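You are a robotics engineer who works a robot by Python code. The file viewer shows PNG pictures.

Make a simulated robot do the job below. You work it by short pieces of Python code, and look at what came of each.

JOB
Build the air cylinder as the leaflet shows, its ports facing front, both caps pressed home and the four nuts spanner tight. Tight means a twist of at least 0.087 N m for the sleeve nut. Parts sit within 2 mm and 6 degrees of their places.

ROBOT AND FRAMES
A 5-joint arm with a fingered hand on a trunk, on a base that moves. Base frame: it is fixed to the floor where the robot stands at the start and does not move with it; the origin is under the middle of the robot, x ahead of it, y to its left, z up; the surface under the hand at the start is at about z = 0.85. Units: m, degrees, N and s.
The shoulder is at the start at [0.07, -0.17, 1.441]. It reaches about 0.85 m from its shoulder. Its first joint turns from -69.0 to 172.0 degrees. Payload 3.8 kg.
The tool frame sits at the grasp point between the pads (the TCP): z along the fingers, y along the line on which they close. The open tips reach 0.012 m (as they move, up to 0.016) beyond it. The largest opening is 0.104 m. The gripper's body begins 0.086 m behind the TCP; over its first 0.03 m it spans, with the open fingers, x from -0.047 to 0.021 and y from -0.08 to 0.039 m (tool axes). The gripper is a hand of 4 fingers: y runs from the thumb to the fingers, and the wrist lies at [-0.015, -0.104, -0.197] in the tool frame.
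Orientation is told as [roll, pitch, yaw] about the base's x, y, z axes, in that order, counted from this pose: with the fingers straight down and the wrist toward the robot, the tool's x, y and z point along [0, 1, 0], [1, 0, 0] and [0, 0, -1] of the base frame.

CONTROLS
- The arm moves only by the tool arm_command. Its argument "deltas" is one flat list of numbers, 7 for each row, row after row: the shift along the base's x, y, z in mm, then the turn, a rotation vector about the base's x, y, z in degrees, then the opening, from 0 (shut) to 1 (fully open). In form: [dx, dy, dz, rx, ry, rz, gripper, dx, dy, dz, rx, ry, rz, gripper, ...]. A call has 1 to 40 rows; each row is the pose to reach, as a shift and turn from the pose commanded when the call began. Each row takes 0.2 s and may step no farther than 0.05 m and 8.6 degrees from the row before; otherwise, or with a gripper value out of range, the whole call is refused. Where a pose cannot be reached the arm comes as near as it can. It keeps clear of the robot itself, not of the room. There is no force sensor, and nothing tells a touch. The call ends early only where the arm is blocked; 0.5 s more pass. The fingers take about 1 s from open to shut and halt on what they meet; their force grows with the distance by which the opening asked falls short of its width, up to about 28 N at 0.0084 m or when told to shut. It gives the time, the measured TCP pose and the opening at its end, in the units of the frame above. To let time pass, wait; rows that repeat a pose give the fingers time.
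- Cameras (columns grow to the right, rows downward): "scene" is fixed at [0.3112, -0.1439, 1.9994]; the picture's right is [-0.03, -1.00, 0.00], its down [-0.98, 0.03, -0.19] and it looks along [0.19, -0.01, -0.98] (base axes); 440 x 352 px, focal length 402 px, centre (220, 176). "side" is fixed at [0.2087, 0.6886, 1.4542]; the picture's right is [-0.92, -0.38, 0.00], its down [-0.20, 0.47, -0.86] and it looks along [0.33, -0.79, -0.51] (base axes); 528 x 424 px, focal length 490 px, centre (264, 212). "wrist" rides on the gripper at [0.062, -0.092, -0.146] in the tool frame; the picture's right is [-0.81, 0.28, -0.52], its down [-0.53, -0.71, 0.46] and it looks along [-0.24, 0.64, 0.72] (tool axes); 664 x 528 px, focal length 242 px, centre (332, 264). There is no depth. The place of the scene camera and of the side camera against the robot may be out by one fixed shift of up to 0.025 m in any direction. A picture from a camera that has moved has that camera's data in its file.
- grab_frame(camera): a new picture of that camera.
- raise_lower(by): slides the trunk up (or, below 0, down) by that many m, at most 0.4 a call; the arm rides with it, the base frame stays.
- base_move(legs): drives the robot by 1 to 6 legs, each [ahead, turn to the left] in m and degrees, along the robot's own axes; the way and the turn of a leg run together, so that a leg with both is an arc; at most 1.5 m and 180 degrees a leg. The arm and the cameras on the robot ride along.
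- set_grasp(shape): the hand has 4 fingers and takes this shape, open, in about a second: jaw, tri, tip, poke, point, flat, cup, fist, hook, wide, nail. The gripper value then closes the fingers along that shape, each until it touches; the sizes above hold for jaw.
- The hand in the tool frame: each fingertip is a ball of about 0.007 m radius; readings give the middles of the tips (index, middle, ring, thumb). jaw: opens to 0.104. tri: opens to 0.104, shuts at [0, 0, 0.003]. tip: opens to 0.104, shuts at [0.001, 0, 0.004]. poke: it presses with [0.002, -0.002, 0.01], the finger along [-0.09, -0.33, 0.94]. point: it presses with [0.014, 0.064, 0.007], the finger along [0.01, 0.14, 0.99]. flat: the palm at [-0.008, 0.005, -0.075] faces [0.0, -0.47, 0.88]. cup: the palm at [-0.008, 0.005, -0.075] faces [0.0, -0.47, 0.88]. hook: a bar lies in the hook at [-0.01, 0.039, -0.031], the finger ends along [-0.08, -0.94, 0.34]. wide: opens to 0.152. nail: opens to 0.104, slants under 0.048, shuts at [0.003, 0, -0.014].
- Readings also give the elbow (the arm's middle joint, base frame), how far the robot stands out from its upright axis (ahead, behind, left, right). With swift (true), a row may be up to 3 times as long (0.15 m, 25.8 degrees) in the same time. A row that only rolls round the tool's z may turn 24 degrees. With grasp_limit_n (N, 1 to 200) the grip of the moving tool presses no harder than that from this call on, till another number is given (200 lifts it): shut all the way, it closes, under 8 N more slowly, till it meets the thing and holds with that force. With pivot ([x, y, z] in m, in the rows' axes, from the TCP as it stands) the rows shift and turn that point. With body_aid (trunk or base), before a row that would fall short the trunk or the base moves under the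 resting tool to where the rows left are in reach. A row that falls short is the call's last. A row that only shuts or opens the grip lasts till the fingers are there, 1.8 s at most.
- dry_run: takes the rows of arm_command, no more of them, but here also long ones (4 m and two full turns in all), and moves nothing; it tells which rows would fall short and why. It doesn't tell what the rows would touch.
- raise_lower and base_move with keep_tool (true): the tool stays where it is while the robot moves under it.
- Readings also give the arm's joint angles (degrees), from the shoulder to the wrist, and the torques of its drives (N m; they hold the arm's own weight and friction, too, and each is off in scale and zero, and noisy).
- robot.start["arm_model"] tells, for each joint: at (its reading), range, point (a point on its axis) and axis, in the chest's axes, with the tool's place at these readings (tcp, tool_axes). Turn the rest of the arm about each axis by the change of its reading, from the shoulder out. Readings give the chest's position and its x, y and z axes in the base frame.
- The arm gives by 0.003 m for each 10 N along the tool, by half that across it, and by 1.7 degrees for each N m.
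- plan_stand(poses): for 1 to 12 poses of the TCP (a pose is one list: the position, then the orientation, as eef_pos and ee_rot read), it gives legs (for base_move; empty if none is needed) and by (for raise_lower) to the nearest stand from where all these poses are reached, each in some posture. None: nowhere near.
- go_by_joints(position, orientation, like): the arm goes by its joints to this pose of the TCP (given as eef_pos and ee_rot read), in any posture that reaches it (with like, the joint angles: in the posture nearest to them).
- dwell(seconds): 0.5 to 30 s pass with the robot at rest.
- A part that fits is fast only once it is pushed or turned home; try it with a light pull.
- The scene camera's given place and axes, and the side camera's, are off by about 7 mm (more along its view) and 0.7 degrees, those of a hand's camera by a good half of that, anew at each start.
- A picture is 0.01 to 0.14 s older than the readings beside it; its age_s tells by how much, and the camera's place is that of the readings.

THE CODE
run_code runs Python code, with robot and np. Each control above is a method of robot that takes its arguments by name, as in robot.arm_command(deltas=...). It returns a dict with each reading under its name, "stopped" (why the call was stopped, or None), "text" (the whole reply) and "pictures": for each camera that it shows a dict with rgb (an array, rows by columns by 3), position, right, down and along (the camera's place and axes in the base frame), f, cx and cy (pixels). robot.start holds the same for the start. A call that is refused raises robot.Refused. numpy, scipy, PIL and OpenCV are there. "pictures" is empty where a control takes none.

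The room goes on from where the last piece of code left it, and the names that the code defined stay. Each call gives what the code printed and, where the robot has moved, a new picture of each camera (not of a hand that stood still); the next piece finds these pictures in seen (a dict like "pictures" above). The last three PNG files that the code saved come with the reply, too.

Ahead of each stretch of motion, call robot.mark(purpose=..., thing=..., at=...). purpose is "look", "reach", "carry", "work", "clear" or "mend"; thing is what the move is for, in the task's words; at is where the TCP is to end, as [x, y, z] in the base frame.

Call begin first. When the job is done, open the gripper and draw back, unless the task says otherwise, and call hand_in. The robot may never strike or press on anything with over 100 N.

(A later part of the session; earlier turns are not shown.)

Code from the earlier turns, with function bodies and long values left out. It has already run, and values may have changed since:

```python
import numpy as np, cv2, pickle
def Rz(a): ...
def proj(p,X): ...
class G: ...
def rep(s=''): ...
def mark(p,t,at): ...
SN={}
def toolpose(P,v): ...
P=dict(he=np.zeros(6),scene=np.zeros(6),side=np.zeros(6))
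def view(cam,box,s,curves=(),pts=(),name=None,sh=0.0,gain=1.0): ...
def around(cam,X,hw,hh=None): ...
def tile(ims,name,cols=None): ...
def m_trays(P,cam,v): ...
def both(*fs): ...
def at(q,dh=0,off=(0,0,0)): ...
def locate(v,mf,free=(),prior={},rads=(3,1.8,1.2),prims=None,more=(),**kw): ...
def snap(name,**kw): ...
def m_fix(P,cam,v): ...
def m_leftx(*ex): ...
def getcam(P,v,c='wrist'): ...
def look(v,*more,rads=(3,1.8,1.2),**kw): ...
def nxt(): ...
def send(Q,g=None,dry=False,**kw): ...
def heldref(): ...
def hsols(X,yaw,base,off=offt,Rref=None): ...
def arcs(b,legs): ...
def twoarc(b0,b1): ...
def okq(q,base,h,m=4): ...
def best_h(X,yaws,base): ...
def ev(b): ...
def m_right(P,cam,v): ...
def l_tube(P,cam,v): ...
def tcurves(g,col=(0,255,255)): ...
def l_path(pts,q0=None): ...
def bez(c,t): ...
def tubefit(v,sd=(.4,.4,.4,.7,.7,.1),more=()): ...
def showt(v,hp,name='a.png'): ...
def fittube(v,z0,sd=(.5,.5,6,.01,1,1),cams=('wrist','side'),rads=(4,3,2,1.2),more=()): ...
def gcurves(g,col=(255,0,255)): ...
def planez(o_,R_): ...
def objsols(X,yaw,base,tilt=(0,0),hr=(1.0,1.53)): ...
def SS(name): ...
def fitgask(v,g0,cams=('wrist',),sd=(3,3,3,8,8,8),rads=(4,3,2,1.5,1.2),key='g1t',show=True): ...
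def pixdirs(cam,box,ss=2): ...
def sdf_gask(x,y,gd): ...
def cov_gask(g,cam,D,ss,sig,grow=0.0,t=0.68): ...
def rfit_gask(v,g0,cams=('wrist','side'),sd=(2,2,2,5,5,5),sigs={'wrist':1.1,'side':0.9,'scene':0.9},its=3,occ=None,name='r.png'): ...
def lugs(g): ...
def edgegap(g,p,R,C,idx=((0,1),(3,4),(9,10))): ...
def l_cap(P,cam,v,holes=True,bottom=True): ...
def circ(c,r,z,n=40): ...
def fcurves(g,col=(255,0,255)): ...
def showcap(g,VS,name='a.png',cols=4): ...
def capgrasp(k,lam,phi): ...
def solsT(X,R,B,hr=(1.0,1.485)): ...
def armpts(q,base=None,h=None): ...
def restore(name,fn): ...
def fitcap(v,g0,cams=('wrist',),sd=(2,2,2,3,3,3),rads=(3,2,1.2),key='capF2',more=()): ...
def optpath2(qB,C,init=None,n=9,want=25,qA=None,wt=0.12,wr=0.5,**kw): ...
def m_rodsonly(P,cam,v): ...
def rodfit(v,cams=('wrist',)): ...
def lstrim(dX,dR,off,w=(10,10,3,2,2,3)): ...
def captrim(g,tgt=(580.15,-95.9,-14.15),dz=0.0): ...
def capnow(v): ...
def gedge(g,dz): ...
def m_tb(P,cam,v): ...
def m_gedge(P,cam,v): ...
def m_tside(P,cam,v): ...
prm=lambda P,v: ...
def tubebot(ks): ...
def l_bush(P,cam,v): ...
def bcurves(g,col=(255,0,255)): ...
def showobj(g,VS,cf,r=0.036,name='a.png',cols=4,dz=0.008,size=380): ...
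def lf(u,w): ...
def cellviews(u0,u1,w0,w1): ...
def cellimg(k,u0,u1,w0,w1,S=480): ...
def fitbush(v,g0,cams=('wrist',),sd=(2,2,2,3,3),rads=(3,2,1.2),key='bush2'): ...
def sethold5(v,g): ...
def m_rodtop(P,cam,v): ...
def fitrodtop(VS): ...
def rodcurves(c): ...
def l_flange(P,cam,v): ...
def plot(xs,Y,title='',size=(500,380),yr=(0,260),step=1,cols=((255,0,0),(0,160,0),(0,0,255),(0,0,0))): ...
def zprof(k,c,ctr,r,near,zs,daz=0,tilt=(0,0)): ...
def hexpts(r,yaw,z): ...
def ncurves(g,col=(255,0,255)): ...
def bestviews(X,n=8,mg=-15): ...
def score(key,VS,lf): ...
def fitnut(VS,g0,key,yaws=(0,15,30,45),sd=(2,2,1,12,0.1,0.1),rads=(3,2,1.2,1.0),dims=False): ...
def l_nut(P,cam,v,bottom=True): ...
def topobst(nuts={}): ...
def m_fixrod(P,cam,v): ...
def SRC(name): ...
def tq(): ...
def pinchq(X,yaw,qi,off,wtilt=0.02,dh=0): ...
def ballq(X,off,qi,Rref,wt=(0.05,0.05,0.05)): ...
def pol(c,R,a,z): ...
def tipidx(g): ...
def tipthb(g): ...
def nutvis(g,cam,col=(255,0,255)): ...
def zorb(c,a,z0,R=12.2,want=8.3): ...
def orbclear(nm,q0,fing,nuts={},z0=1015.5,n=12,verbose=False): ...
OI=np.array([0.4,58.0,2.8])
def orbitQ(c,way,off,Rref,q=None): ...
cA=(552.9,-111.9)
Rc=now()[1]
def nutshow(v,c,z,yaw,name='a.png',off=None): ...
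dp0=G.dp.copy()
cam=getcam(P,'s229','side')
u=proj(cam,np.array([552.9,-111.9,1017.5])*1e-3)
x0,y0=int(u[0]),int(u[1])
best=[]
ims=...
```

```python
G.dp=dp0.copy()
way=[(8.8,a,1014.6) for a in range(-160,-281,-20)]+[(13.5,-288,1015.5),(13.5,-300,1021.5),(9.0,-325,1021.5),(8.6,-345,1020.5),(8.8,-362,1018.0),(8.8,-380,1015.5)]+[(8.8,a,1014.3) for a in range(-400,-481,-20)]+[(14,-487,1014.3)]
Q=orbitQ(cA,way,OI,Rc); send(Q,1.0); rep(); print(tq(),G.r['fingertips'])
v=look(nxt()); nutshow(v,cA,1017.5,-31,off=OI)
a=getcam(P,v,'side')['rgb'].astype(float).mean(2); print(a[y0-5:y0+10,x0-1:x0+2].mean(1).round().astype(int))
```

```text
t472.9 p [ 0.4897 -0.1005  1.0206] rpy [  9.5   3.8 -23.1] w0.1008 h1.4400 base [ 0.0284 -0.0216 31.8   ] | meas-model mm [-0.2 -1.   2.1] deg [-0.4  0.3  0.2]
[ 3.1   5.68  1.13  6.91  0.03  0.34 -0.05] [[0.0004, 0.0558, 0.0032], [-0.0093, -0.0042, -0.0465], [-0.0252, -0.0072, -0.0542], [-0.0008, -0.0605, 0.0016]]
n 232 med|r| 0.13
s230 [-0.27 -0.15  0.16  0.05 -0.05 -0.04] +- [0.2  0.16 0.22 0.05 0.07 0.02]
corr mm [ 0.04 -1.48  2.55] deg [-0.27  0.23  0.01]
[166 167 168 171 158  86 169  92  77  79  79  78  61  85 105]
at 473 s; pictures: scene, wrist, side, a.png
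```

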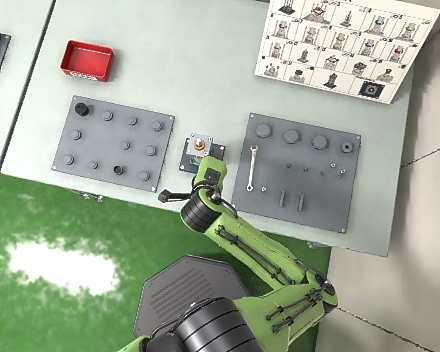

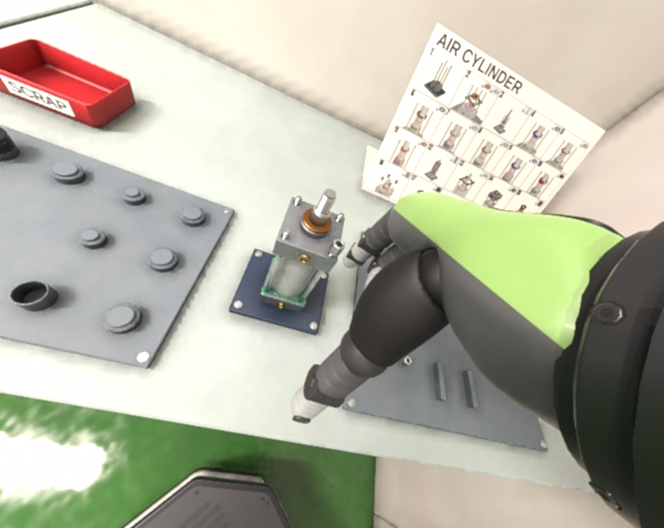

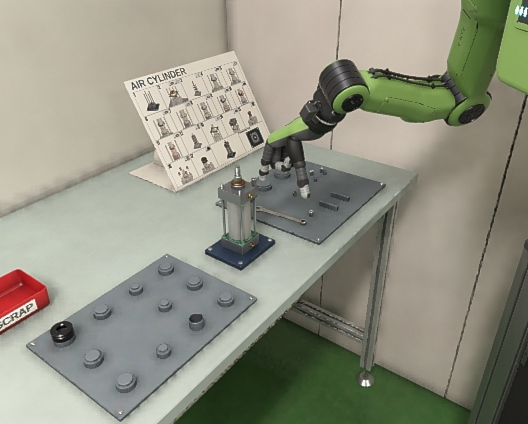

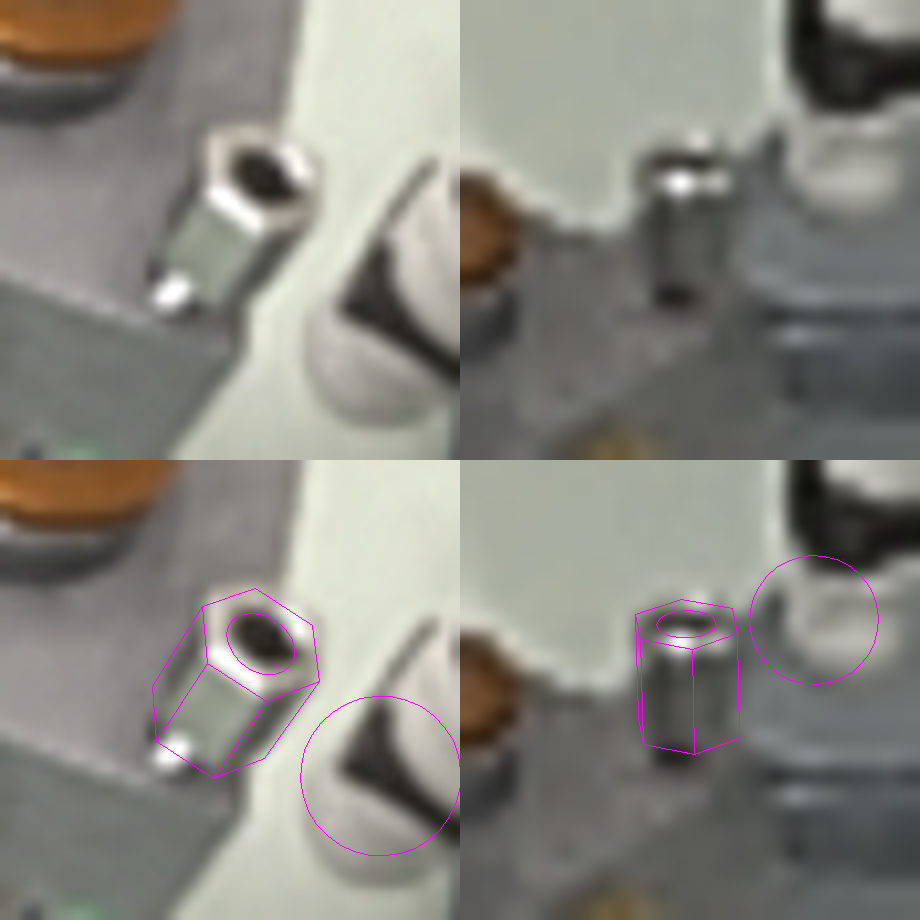

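```python
G.dp=np.array([0.5,-1.5,2.4])*1e-3; dp0=G.dp.copy(); ks=[]
OI=np.array([0.4,56.5,3.5])
for i,w in enumerate([[(13,-100,1014.5),(9.6,-100,1014.5)],[(9.4,-109,1014.4)],[(9.4,-118,1014.3)],[(9.4,-127,1014.2)],[(9.4,-136,1014.1)]]):
    send(orbitQ(cA,w,OI,Rc),1.0); k=nxt(); snap(k); SN[k]['built']=1; locate(k,both(m_trays,m_fix,m_leftx(*G.skip)),rads=(3,1.8,1.2)); ks.append(k)
    p,R=toolpose(P,k); b=(p+R@SN[k]['tips'][0])*1e3; print(k,b.round(1),np.hypot(*(b[:2]-cA)).round(1),np.degrees(np.arctan2(b[1]-cA[1],b[0]-cA[0])).round(),tq(),SN[k]['tips'][0]*1e3)
ims=[]
for k in ['s230']+ks:
    cam=getcam(P,k,'wrist'); ims.append(view(cam,around(cam,np.r_[cA,1012]*1e-3,18),220/18,sh=0.6))
tile(ims,'a.png',cols=3)
```

```text
n 225 med|r| 0.15
s231 [ 0.71 -0.71  0.29 -0.07 -0.1   0.04] +- [0.21 0.16 0.22 0.05 0.07 0.02]
s231 [ 550.9 -123.3 1013.9] 11.6 -100.0 [4.37 5.98 1.1  7.7  0.06 0.7  0.01] [-1.2 57.1  3.2]
n 223 med|r| 0.12
s232 [ 0.51 -0.64  0.22 -0.   -0.06 -0.01] +- [0.21 0.15 0.22 0.05 0.07 0.02]
s232 [ 552.8 -122.4 1015.6] 10.5 -90.0 [ 3.62  4.99  1.08  7.48  0.09  0.75 -0.07] [ 0.6 59.1  2.4]
n 225 med|r| 0.15
s233 [ 0.94 -0.92 -0.5  -0.03 -0.05 -0.04] +- [0.21 0.16 0.22 0.05 0.07 0.02]
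s233 [ 551.9 -122.5 1015.2] 10.7 -96.0 [ 3.16  5.35  1.19  7.79  0.03  0.6  -0.06] [ 0.6 59.1  2.4]
n 222 med|r| 0.11
s234 [ 0.55 -0.91 -0.57 -0.08  0.    0.04] +- [0.21 0.15 0.22 0.05 0.07 0.02]
s234 [ 551.9 -123.2 1015.5] 11.3 -95.0 [ 4.87  4.84  1.22  7.91  0.04  0.77 -0.07] [ 0.  60.6  1.5]
n 222 med|r| 0.11
s235 [ 1.03 -0.52 -0.12 -0.05 -0.1  -0.02] +- [0.2  0.16 0.22 0.05 0.07 0.02]
s235 [ 549.8 -121.1 1014.5] 9.7 -109.0 [ 3.43  5.15  1.21  8.09  0.03  0.71 -0.03] [ 0.4 59.6  2.4]
at 476 s; pictures: scene, wrist, side, a.png
```

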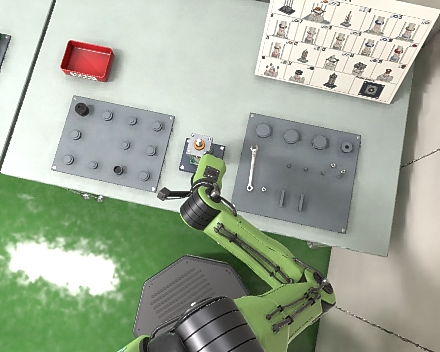

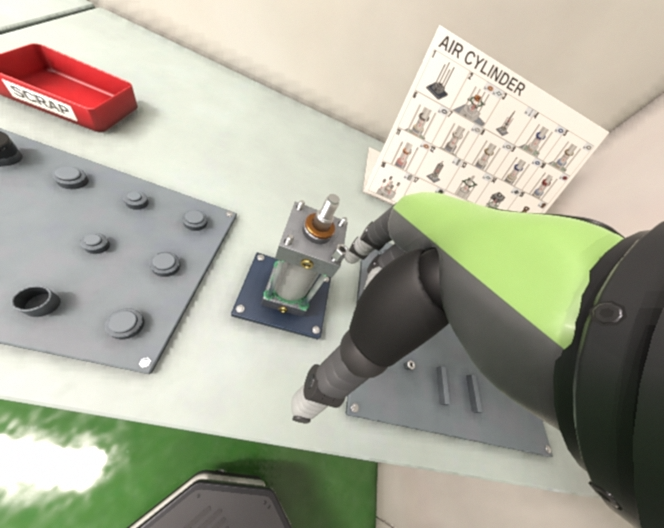

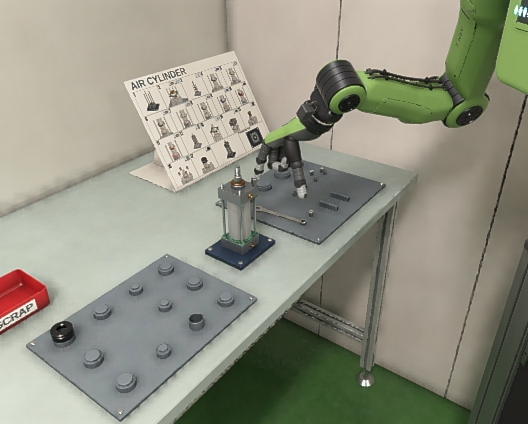

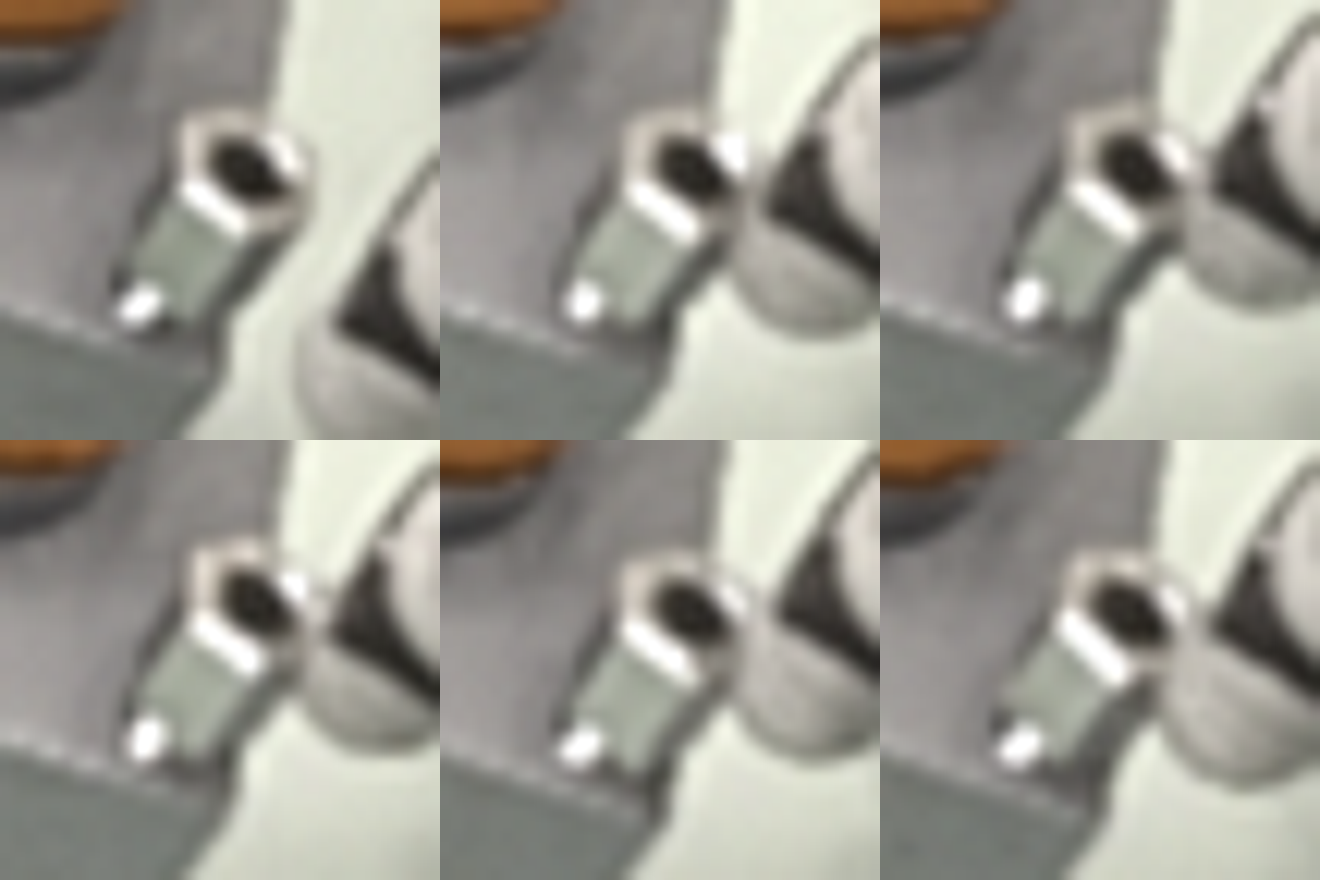

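```python
def Jpos(q,off):
    return np.array([(at(q+np.eye(5)[j]*0.01,0,off)-at(q-np.eye(5)[j]*0.01,0,off))/np.radians(0.02) for j in range(5)])
Jm=Jpos(G.q,OI*1e-3); print(Jm.round(3))
idx=[0,1,3,5,6]
free=np.array([2.8,6.0,1.2,6.85,0.04,0.36,-0.05])
for nm,t in dict(s227=[3.36,5.93,1.32,7.23,0.04,0.3,0.03],s228=[4.7,5.01,1.2,7.33,0.03,0.75,-0.07],s229=[5.24,6.28,1.18,6.69,0.08,0.82,0.05],s231=[4.37,5.98,1.1,7.7,0.06,0.7,0.01],s232=[3.62,4.99,1.08,7.48,0.09,0.75,-0.07],s233=[3.16,5.35,1.19,7.79,0.03,0.6,-0.06],s234=[4.87,4.84,1.22,7.91,0.04,0.77,-0.07],s235=[3.43,5.15,1.21,8.09,0.03,0.71,-0.03]).items():
    d=(np.array(t)-free)[idx]; w=1/np.array([0.5,0.4,0.25,0.08,0.05]); F=np.linalg.lstsq(Jm*w[:,None],d*w,rcond=None)[0]; print(nm,'force by finger',F.round(1),'res',((Jm@F-d)*w).round(1))
```

```text
[[ 0.365  0.224  0.321]
 [ 0.205 -0.221  0.166]
 [-0.003  0.244  0.337]
 [ 0.138  0.196  0.094]
 [ 0.008 -0.014  0.007]]
s227 force by finger [-0.6 -0.6  1.6] res [-0.8  0.9  0.1  0.2 -1.3]
s228 force by finger [0.2 2.1 0.1] res [-2.7  1.4  0.2  0.7 -0.1]
s229 force by finger [ 4.1 -0.3 -0.1] res [-2.   1.6  0.2  0.5 -1.2]
s231 force by finger [0.4 0.4 2.3] res [-1.2  1.   0.1  0.3 -0.9]
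s232 force by finger [-0.8  2.6  0. ] res [-1.   0.7  0.1  0.3 -0.4]
s233 force by finger [-1.8  1.8  1.5] res [-0.3  0.3  0.   0.1 -0.4]
s234 force by finger [-1.1  2.5  1.5] res [-2.9  1.6  0.2  0.8 -0.2]
s235 force by finger [-2.1  2.3  2. ] res [-0.4  0.6  0.   0.1 -1.1]
at 476 s; pictures: none, as the robot has not moved
```

```python
def peek():
    k=nxt(); snap(k); SN[k]['built']=1; locate(k,both(m_trays,m_fix,m_leftx(*G.skip)),rads=(3,1.8,1.2)); return k
def force(off,free):
    Jm=Jpos(G.q,off*1e-3); d=(tq()-free)[idx]; w=1/np.array([0.5,0.4,0.25,0.08,0.05]); return np.linalg.lstsq(Jm*w[:,None],d*w,rcond=None)[0]
ks=['s235']
for w in [[(7.2,-143,1014.0)],[(7.0,-153,1013.9)],[(7.0,-163,1013.8)]]:
    send(orbitQ(cA,w,OI,Rc),1.0); k=peek(); ks.append(k)
    p,R=toolpose(P,k); b=(p+R@SN[k]['tips'][0])*1e3; print(k,b.round(1),np.hypot(*(b[:2]-cA)).round(1),np.degrees(np.arctan2(b[1]-cA[1],b[0]-cA[0])).round(),'F',force(OI,free).round(1),SN[k]['tips'][0]*1e3)
ims=[]
for cn,h in (('wrist',18),('side',11)):
  for k in ks:
    cam=getcam(P,k,cn); ims.append(view(cam,around(cam,np.r_[cA,1012]*1e-3,h),190/h,sh=0.6))
tile(ims,'a.png',cols=4)
```

```text
n 219 med|r| 0.13
s236 [ 1.05 -0.45 -0.06 -0.03 -0.06  0.05] +- [0.21 0.16 0.22 0.05 0.07 0.02]
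s236 [ 546.9 -118.8 1014.7] 9.1 -131.0 F [-0.2  2.5  1.9] [ 0.4 56.6  3. ]
n 219 med|r| 0.10
s237 [ 0.51 -0.37  0.15  0.1  -0.11  0.05] +- [0.21 0.16 0.22 0.05 0.07 0.02]
s237 [ 546.  -117.8 1014.8] 9.1 -140.0 F [1.5 3.8 1.7] [ 0.5 56.4  3.1]
n 212 med|r| 0.12
s238 [ 0.13 -0.97 -0.35 -0.02 -0.02  0.13] +- [0.21 0.17 0.25 0.05 0.07 0.02]
s238 [ 546.2 -118.9 1014.8] 9.7 -134.0 F [2.8 3.  3.7] [-0.1 58.   2.4]
at 479 s; pictures: scene, wrist, side, a.png
```

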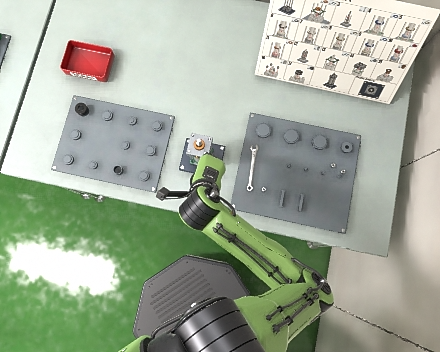

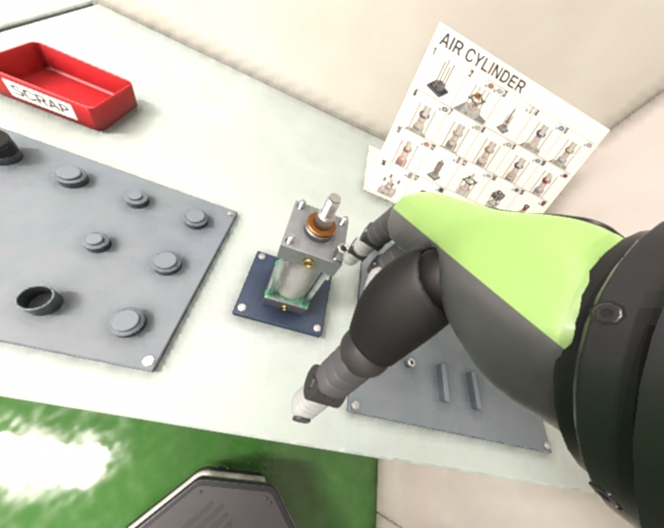

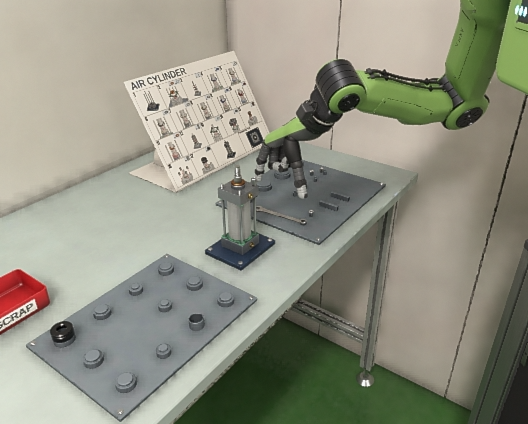

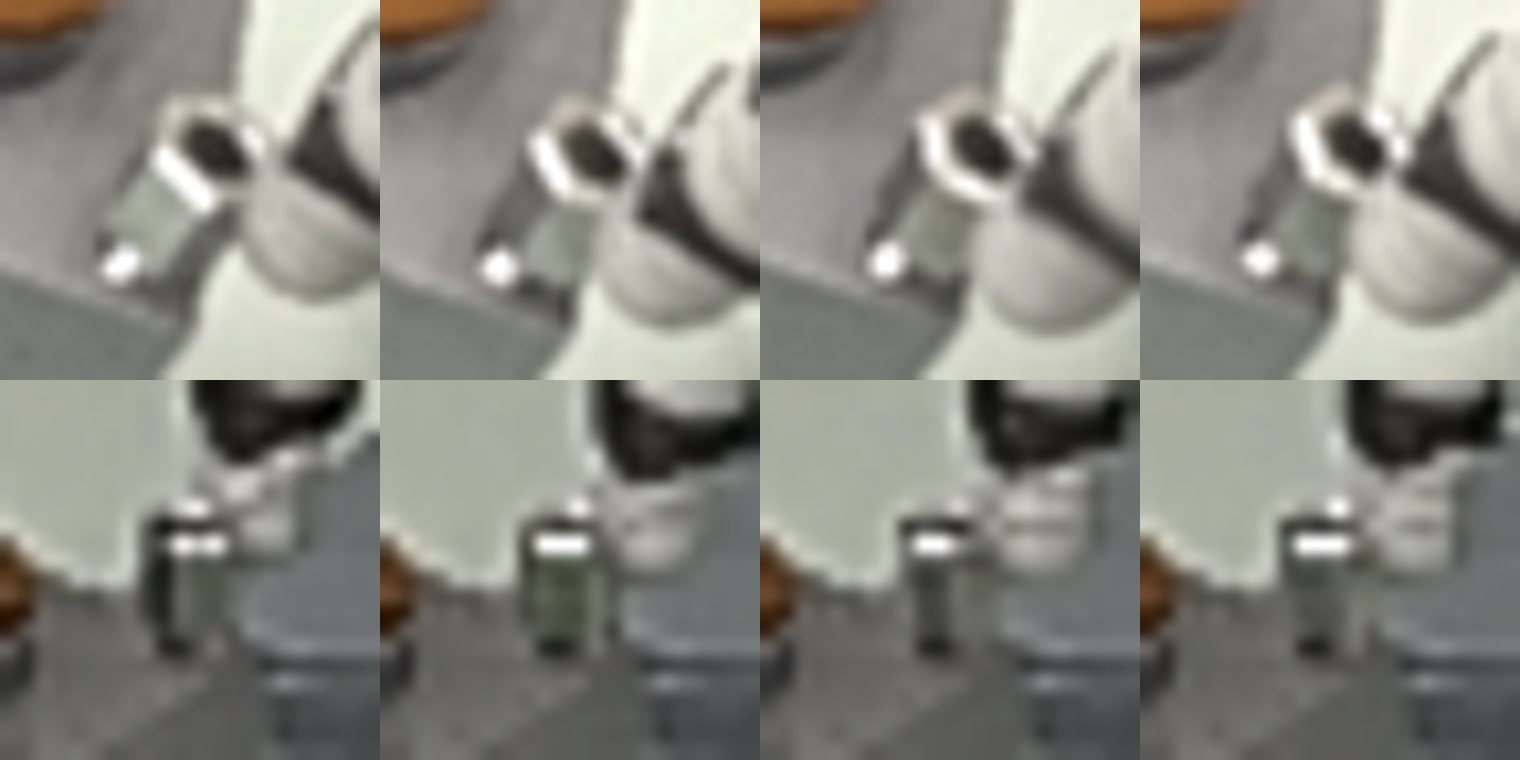

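```python
ims=[]
c=getcam(P,'s226','side'); ims.append(view(c,around(c,np.array([580,-96,985])*1e-3,30),11,sh=0.6))
c=getcam(P,'s226','wrist'); ims.append(view(c,around(c,np.array([570,-94,985])*1e-3,55),6,sh=0.6))
ims.append(view(getcam(P,'s57','wrist'),(215,110,295,190),8.25,sh=0.8)); ims.append(view(getcam(P,'s57','wrist'),(138,105,218,185),8.25,sh=0.8))
tile(ims,'a.png',cols=2)
print({k:np.round(P[k],2) for k in P if isinstance(k,str) and (k.startswith('d_') or 'cap' in k.lower() or 'gask' in k.lower() or 'tube' in k.lower())})
```

```text
{'x_capBL': array([ 462.66, -428.69,  889.29]), 'x_capBR': array([ 464.27, -474.2 ,  887.95]), 'x_capFL': array([ 418.76, -429.58,  888.07]), 'x_capFR': array([ 420.54, -475.12,  886.55]), 'x_tube': array([ 612.51, -443.75,  959.66]), 'tube': array([ 615.96, -444.77,   23.42,   19.86,  957.42]), 'd_orgT': array([15.97,  7.64,  1.4 ]), 'd_orgL': array([13.52,  5.82,  4.85]), 'd_blueT': array([18.85, 12.39,  1.59]), 'd_blueP': array([18.96, 12.48,  1.64]), 'd_white': array([19.08, 12.38,  1.64]), 'd_brassA': array([18.57, 12.64,  2.62]), 'd_brassB': array([19.08, 12.44,  2.11]), 'd_dark': array([19.5 , 10.82,  3.07]), 'd_red': array([17.57,  8.16,  5.51]), 'd_org': array([16. ,  8.3,  3.6]), 'd_blue': array([19.2, 12.5,  4.6]), 'd_brass': array([19. , 12.5,  2.3]), 'd_rod': array([ 19.3 ,   6.  ,  11.8 ,  24.5 ,   7.85, 118.  ,   5.8 , 139.  ]), 'd_spear': array([4.8, 9. ]), 'd_dark2': array([19.1, 12.4,  4. ]), 'd_white2': array([19.25, 12.3 ,  5.7 ]), 'd_red2': array([18.8,  8.4,  7.4]), 'd_org2': array([16.3,  8.4,  3.8]), 'd_tube': array([23.42, 19.86, 88.3 ]), 'd_cap': array([28.95, 21.87, 14.  , 11.49,  7.82,  3.47]), 'capF': array([ 442.49, -452.09,  886.36,    0.72,   -0.06,   -0.02]), 'capF2': array([ 580.85,  -95.06, 1001.95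,  -14.13,   -0.45,    0.1 ]), 'd_bush': array([13.8,  3. , 10.9, 19.6,  8.5]), 'd_nut': array([10.01, 12.11,  3.08])}
at 479 s; pictures: a.png
```

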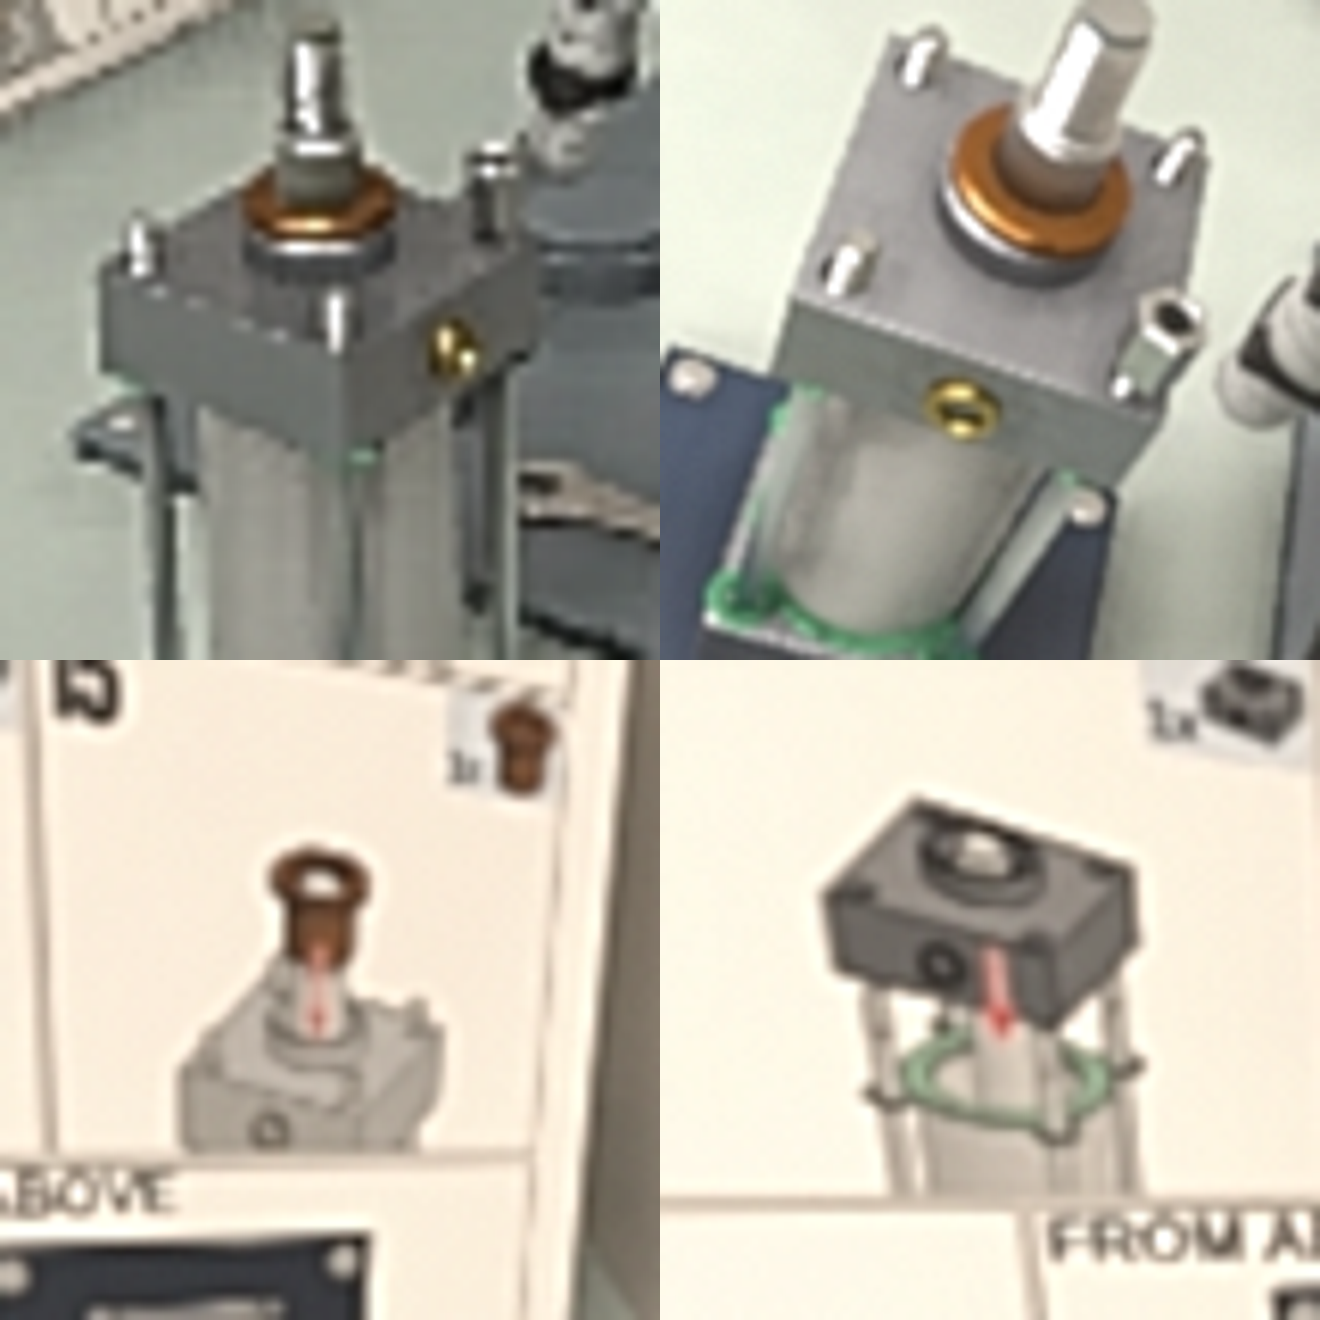

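```python
def sqz(h,z,c=(580.27,-95.8),yaw=-14.08):
    V=np.array([[h,h,0],[-h,h,0],[-h,-h,0],[h,-h,0],[h,h,0]])@Rz(yaw).T; return (V+[c[0],c[1],z])*1e-3
ims=[]
for k,cn,h in (('s226','side',26),('s230','wrist',36),('s223','wrist',36)):
    c=getcam(P,k,cn)
    for cur in ([],[(sqz(29,887.5),(255,0,255)),(sqz(29,861.3),(255,255,0)),(circ0((580.3,-96),23.4,890.4,40)*1e-3,(255,0,0))]):
        ims.append(view(c,around(c,np.array([570,-92,885])*1e-3,h),250/h,sh=0.6,curves=cur))
tile([ims[i] for i in (0,2,4,1,3,5)],'a.png',cols=3)
```

```text
at 479 s; pictures: a.png
```

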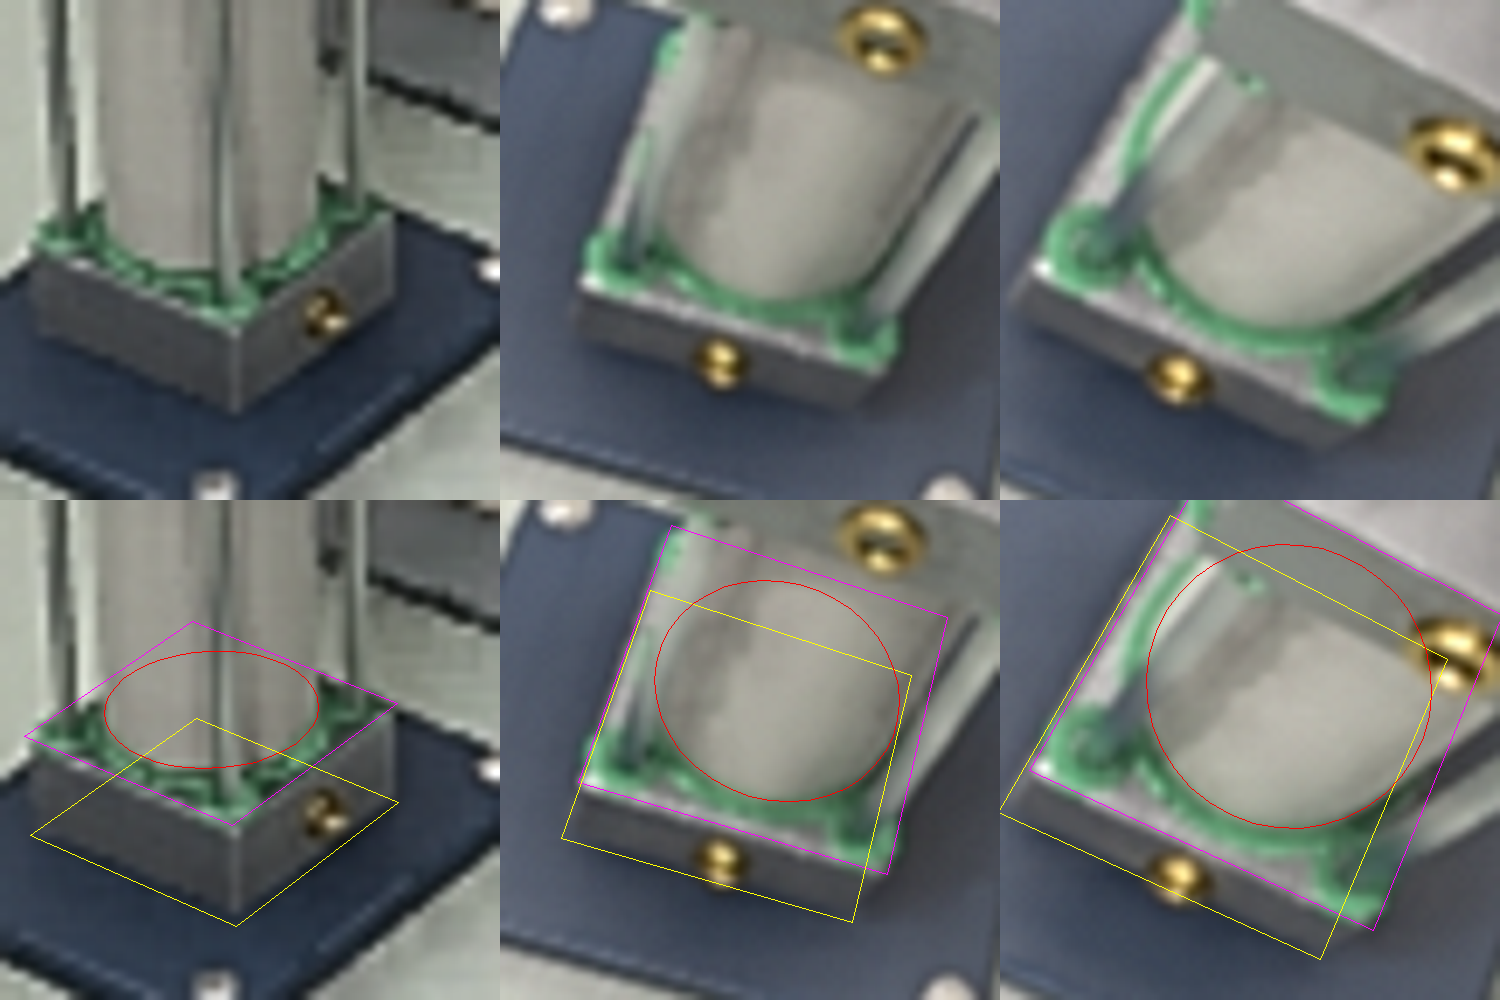

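```python
G.dp=np.array([0.5,-1.3,2.3])*1e-3; dp0=G.dp.copy(); OI=np.array([0.3,57.3,3.0])
Q=orbitQ(cA,[(13,-140,1015),(13,-138,1022),(7,-135,1028),(0,-135,1027.5),(0,-135,1024),(0,-135,1021),(0,-135,1019)],OI,Rc)
mark('mend','nut (front right)',at(Q[-1])); send(Q,1.0); k=peek()
p,R=toolpose(P,k); b=(p+R@SN[k]['tips'][0])*1e3; print(k,b.round(1),'F',force(OI,free).round(1),SN[k]['tips'][0]*1e3,tq())
nutshow(k,cA,1017.6,-14,off=SN[k]['tips'][0]*1e3)
```

```text
n 216 med|r| 0.12
s239 [ 0.54 -0.43 -0.26 -0.02 -0.02 -0.05] +- [0.22 0.16 0.23 0.05 0.07 0.02]
s239 [ 553.4 -112.5 1022. ] F [ 2.1 -1.  -3.6] [-0.1 58.   2.4] [1.79 5.85 1.2  5.39 0.05 0.13 0.06]
at 481 s; pictures: scene, wrist, side, a.png
```

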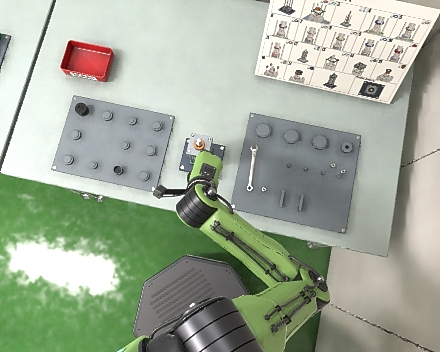

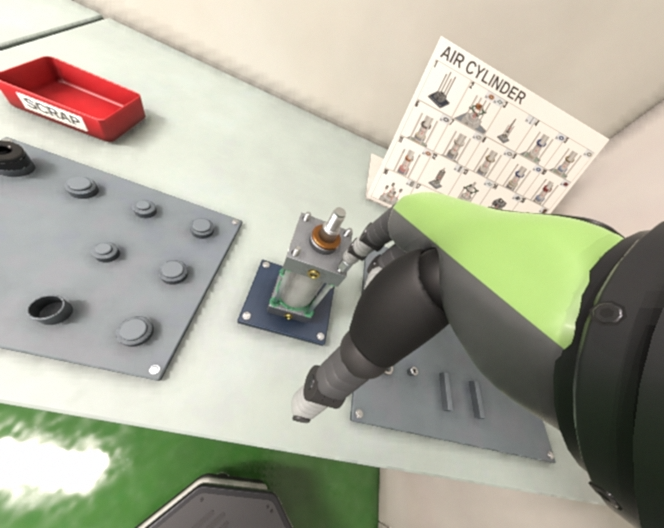

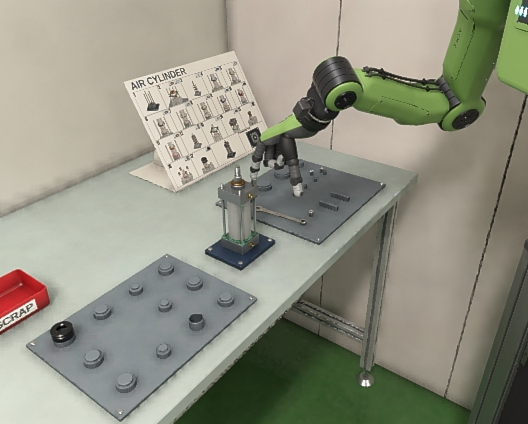

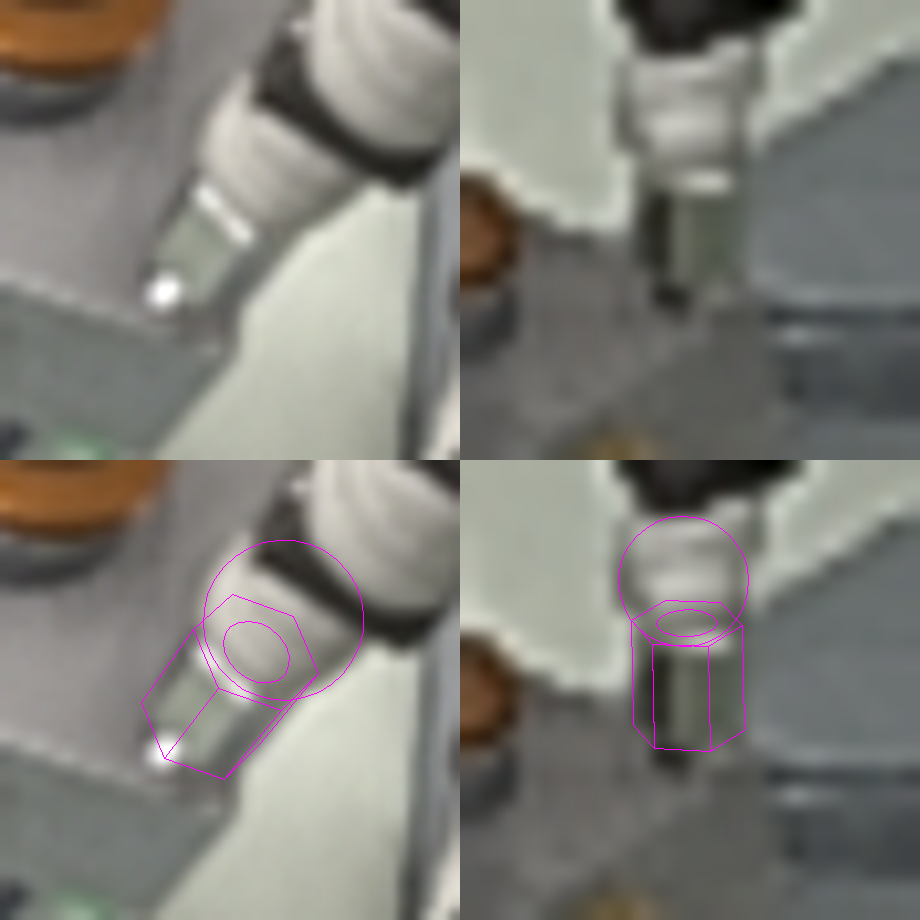

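```python
Q=orbitQ(cA,[(0,-135,1017),(0,-135,1015)],OI,Rc); send(Q,1.0); k=peek()
p,R=toolpose(P,k); b=(p+R@SN[k]['tips'][0])*1e3; print(k,b.round(1),'F',force(OI,free).round(1),SN[k]['tips'][0]*1e3,tq())
nutshow(k,cA,1017.6,-37,off=SN[k]['tips'][0]*1e3)
```

```text
n 211 med|r| 0.10
s240 [ 0.93 -0.31 -0.84  0.01 -0.06 -0.09] +- [0.22 0.16 0.21 0.05 0.07 0.02]
s240 [ 553.7 -112.5 1022.8] F [ -1.8   2.5 -11.6] [-0.2 54.4  2.9] [-2.13  3.44  1.25  3.54  0.07 -0.51 -0.16]
at 484 s; pictures: scene, wrist, side, a.png
```

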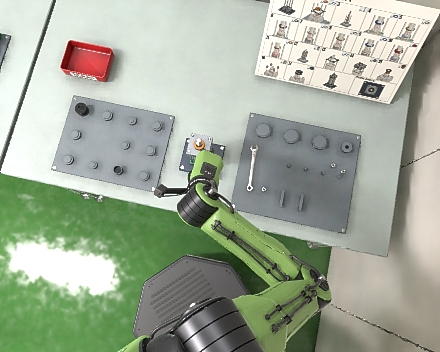

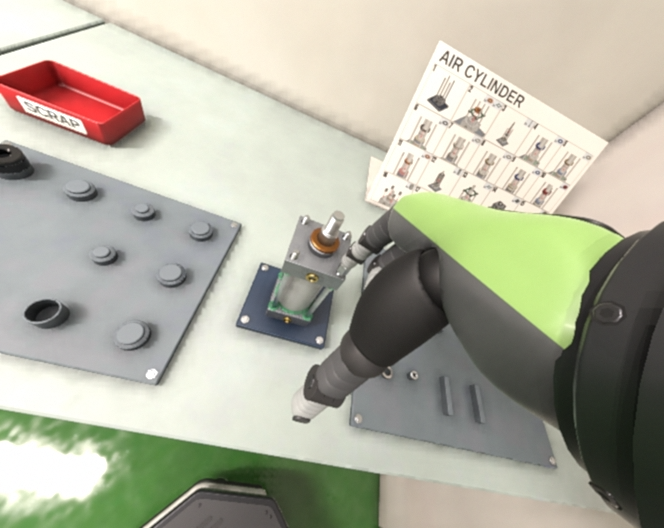

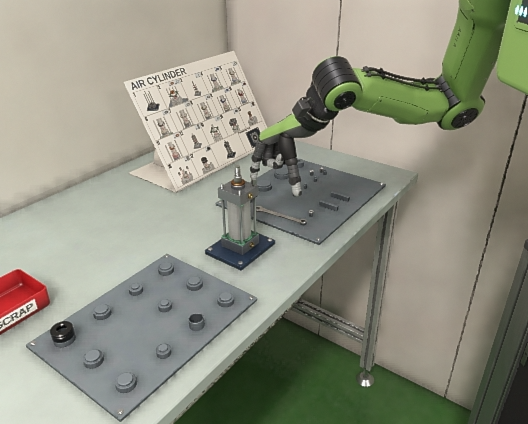

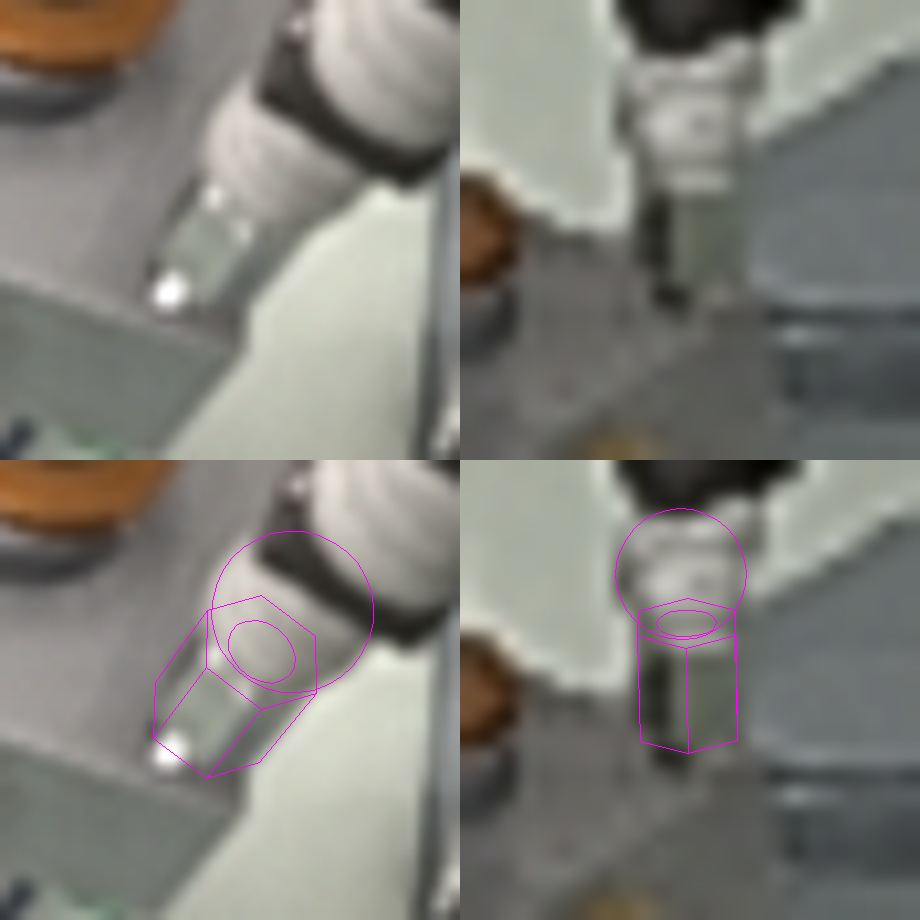

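```python
way=[(0,-135,1021),(1,-135,1025),(8.5,-135,1025),(8.5,-138,1021.5),(6.6,-148,1018.2)]+[(6.4,a,1017.8) for a in range(-165,-486,-20)]
Q=orbitQ(cA,way,OI,Rc); send(Q,1.0); k=peek()
p,R=toolpose(P,k); b=(p+R@SN[k]['tips'][0])*1e3; print(k,b.round(1),np.hypot(*(b[:2]-cA)).round(1),np.degrees(np.arctan2(b[1]-cA[1],b[0]-cA[0])).round(),'F',force(OI,free).round(1),SN[k]['tips'][0]*1e3,tq())
nutshow(k,cA,1017.6,-37,off=SN[k]['tips'][0]*1e3)
```

```text
n 213 med|r| 0.12
s241 [ 1.2  -0.61 -1.1   0.05 -0.1   0.08] +- [0.21 0.17 0.22 0.05 0.07 0.02]
s241 [ 541.4 -114.6 1017.5] 11.8 -167.0 F [ 3.3 -0.7  0.9] [ 0.3 50.2  3.9] [5.22 6.38 1.05 6.93 0.04 0.73 0.05]
at 491 s; pictures: scene, wrist, side, a.png
```

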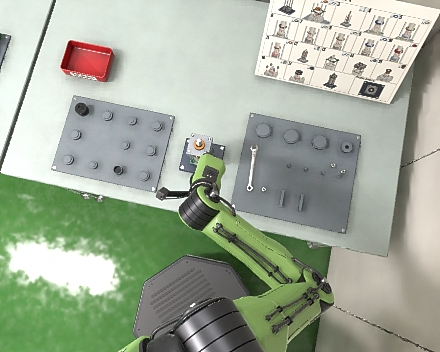

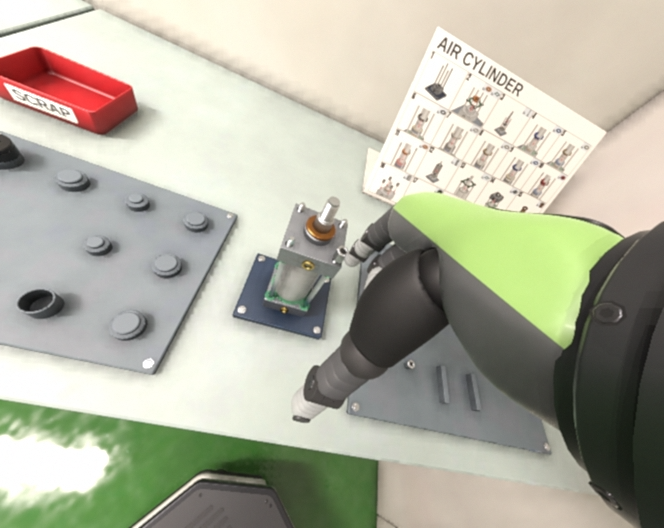

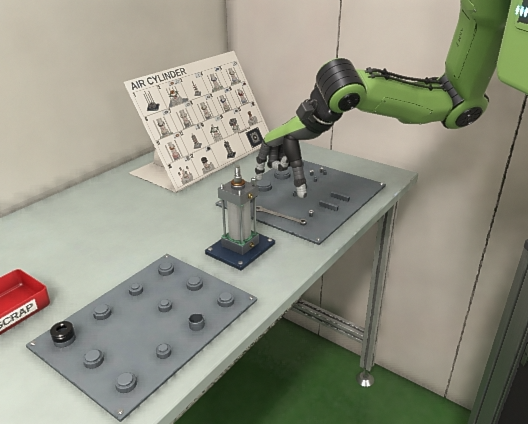

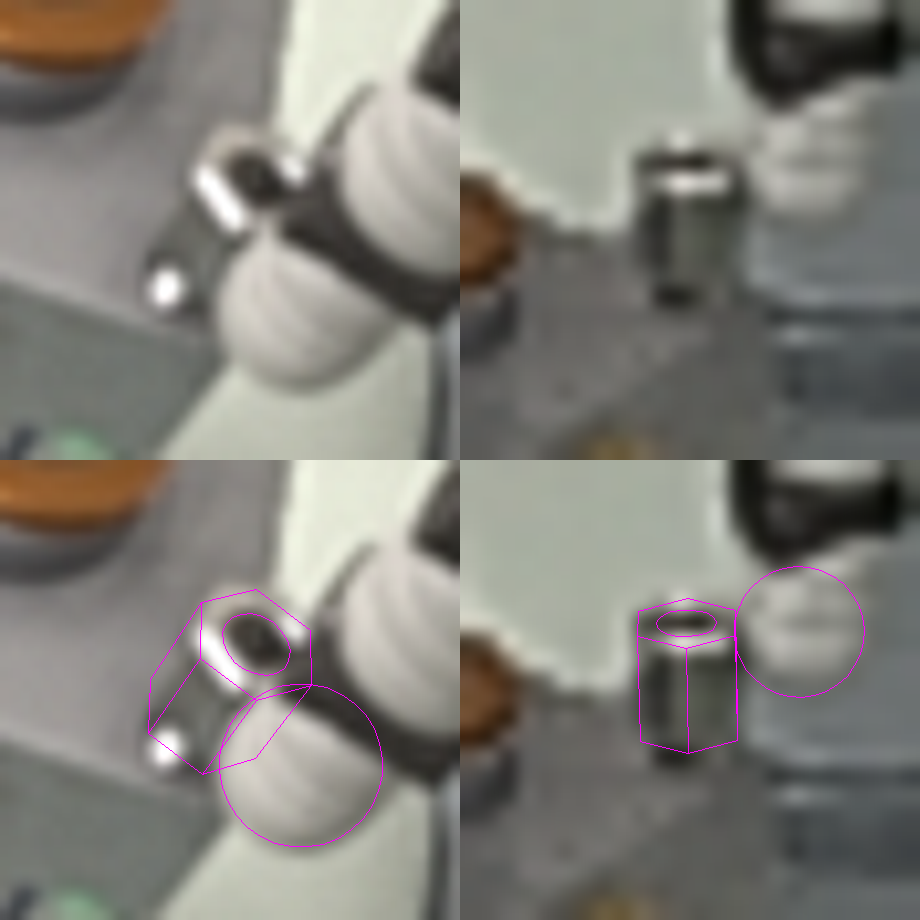

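```python
way=[(11,-170,1017),(15.5,-160,1015.5)]
for s in range(3):
    way+=[(16,a,1015) for a in (-125,-90,-55)]+[(15,-22,1015),(10,-20,1014.8)]+[(8.6,a,1014.4) for a in (-30,-50,-70,-90,-110,-130)]+[(11,-143,1014.4),(15.5,-145,1014.7)]
Q=orbitQ(cA,way,OI,Rc); send(Q[:15],1.0); k1=peek(); send(Q[15:],1.0); k=peek()
p,R=toolpose(P,k); b=(p+R@SN[k]['tips'][0])*1e3; print(k,b.round(1),SN[k]['tips'][0]*1e3,tq())
ims=[]
for cn,h in (('wrist',18),('side',11)):
  for kk in ('s230',k1,k):
    cam=getcam(P,kk,cn); ims.append(view(cam,around(cam,np.r_[cA,1011]*1e-3,h),230/h,sh=0.6,curves=[circ0(cA,3.08,1017.6,24)*1e-3]))
tile(ims,'a.png',cols=3)
```

```text
n 221 med|r| 0.14
s242 [ 0.62 -0.1  -0.24 -0.04 -0.03 -0.01] +- [0.2  0.16 0.22 0.05 0.07 0.02]
n 225 med|r| 0.13
s243 [ 1.12 -0.74 -0.04 -0.06 -0.1  -0.02] +- [0.2  0.16 0.22 0.05 0.07 0.02]
s243 [ 541.8 -120.3 1014.8] [ 0.8 58.2  2.8] [2.45 5.41 1.33 7.19 0.03 0.4  0.08]
at 502 s; pictures: scene, wrist, side, a.png
```

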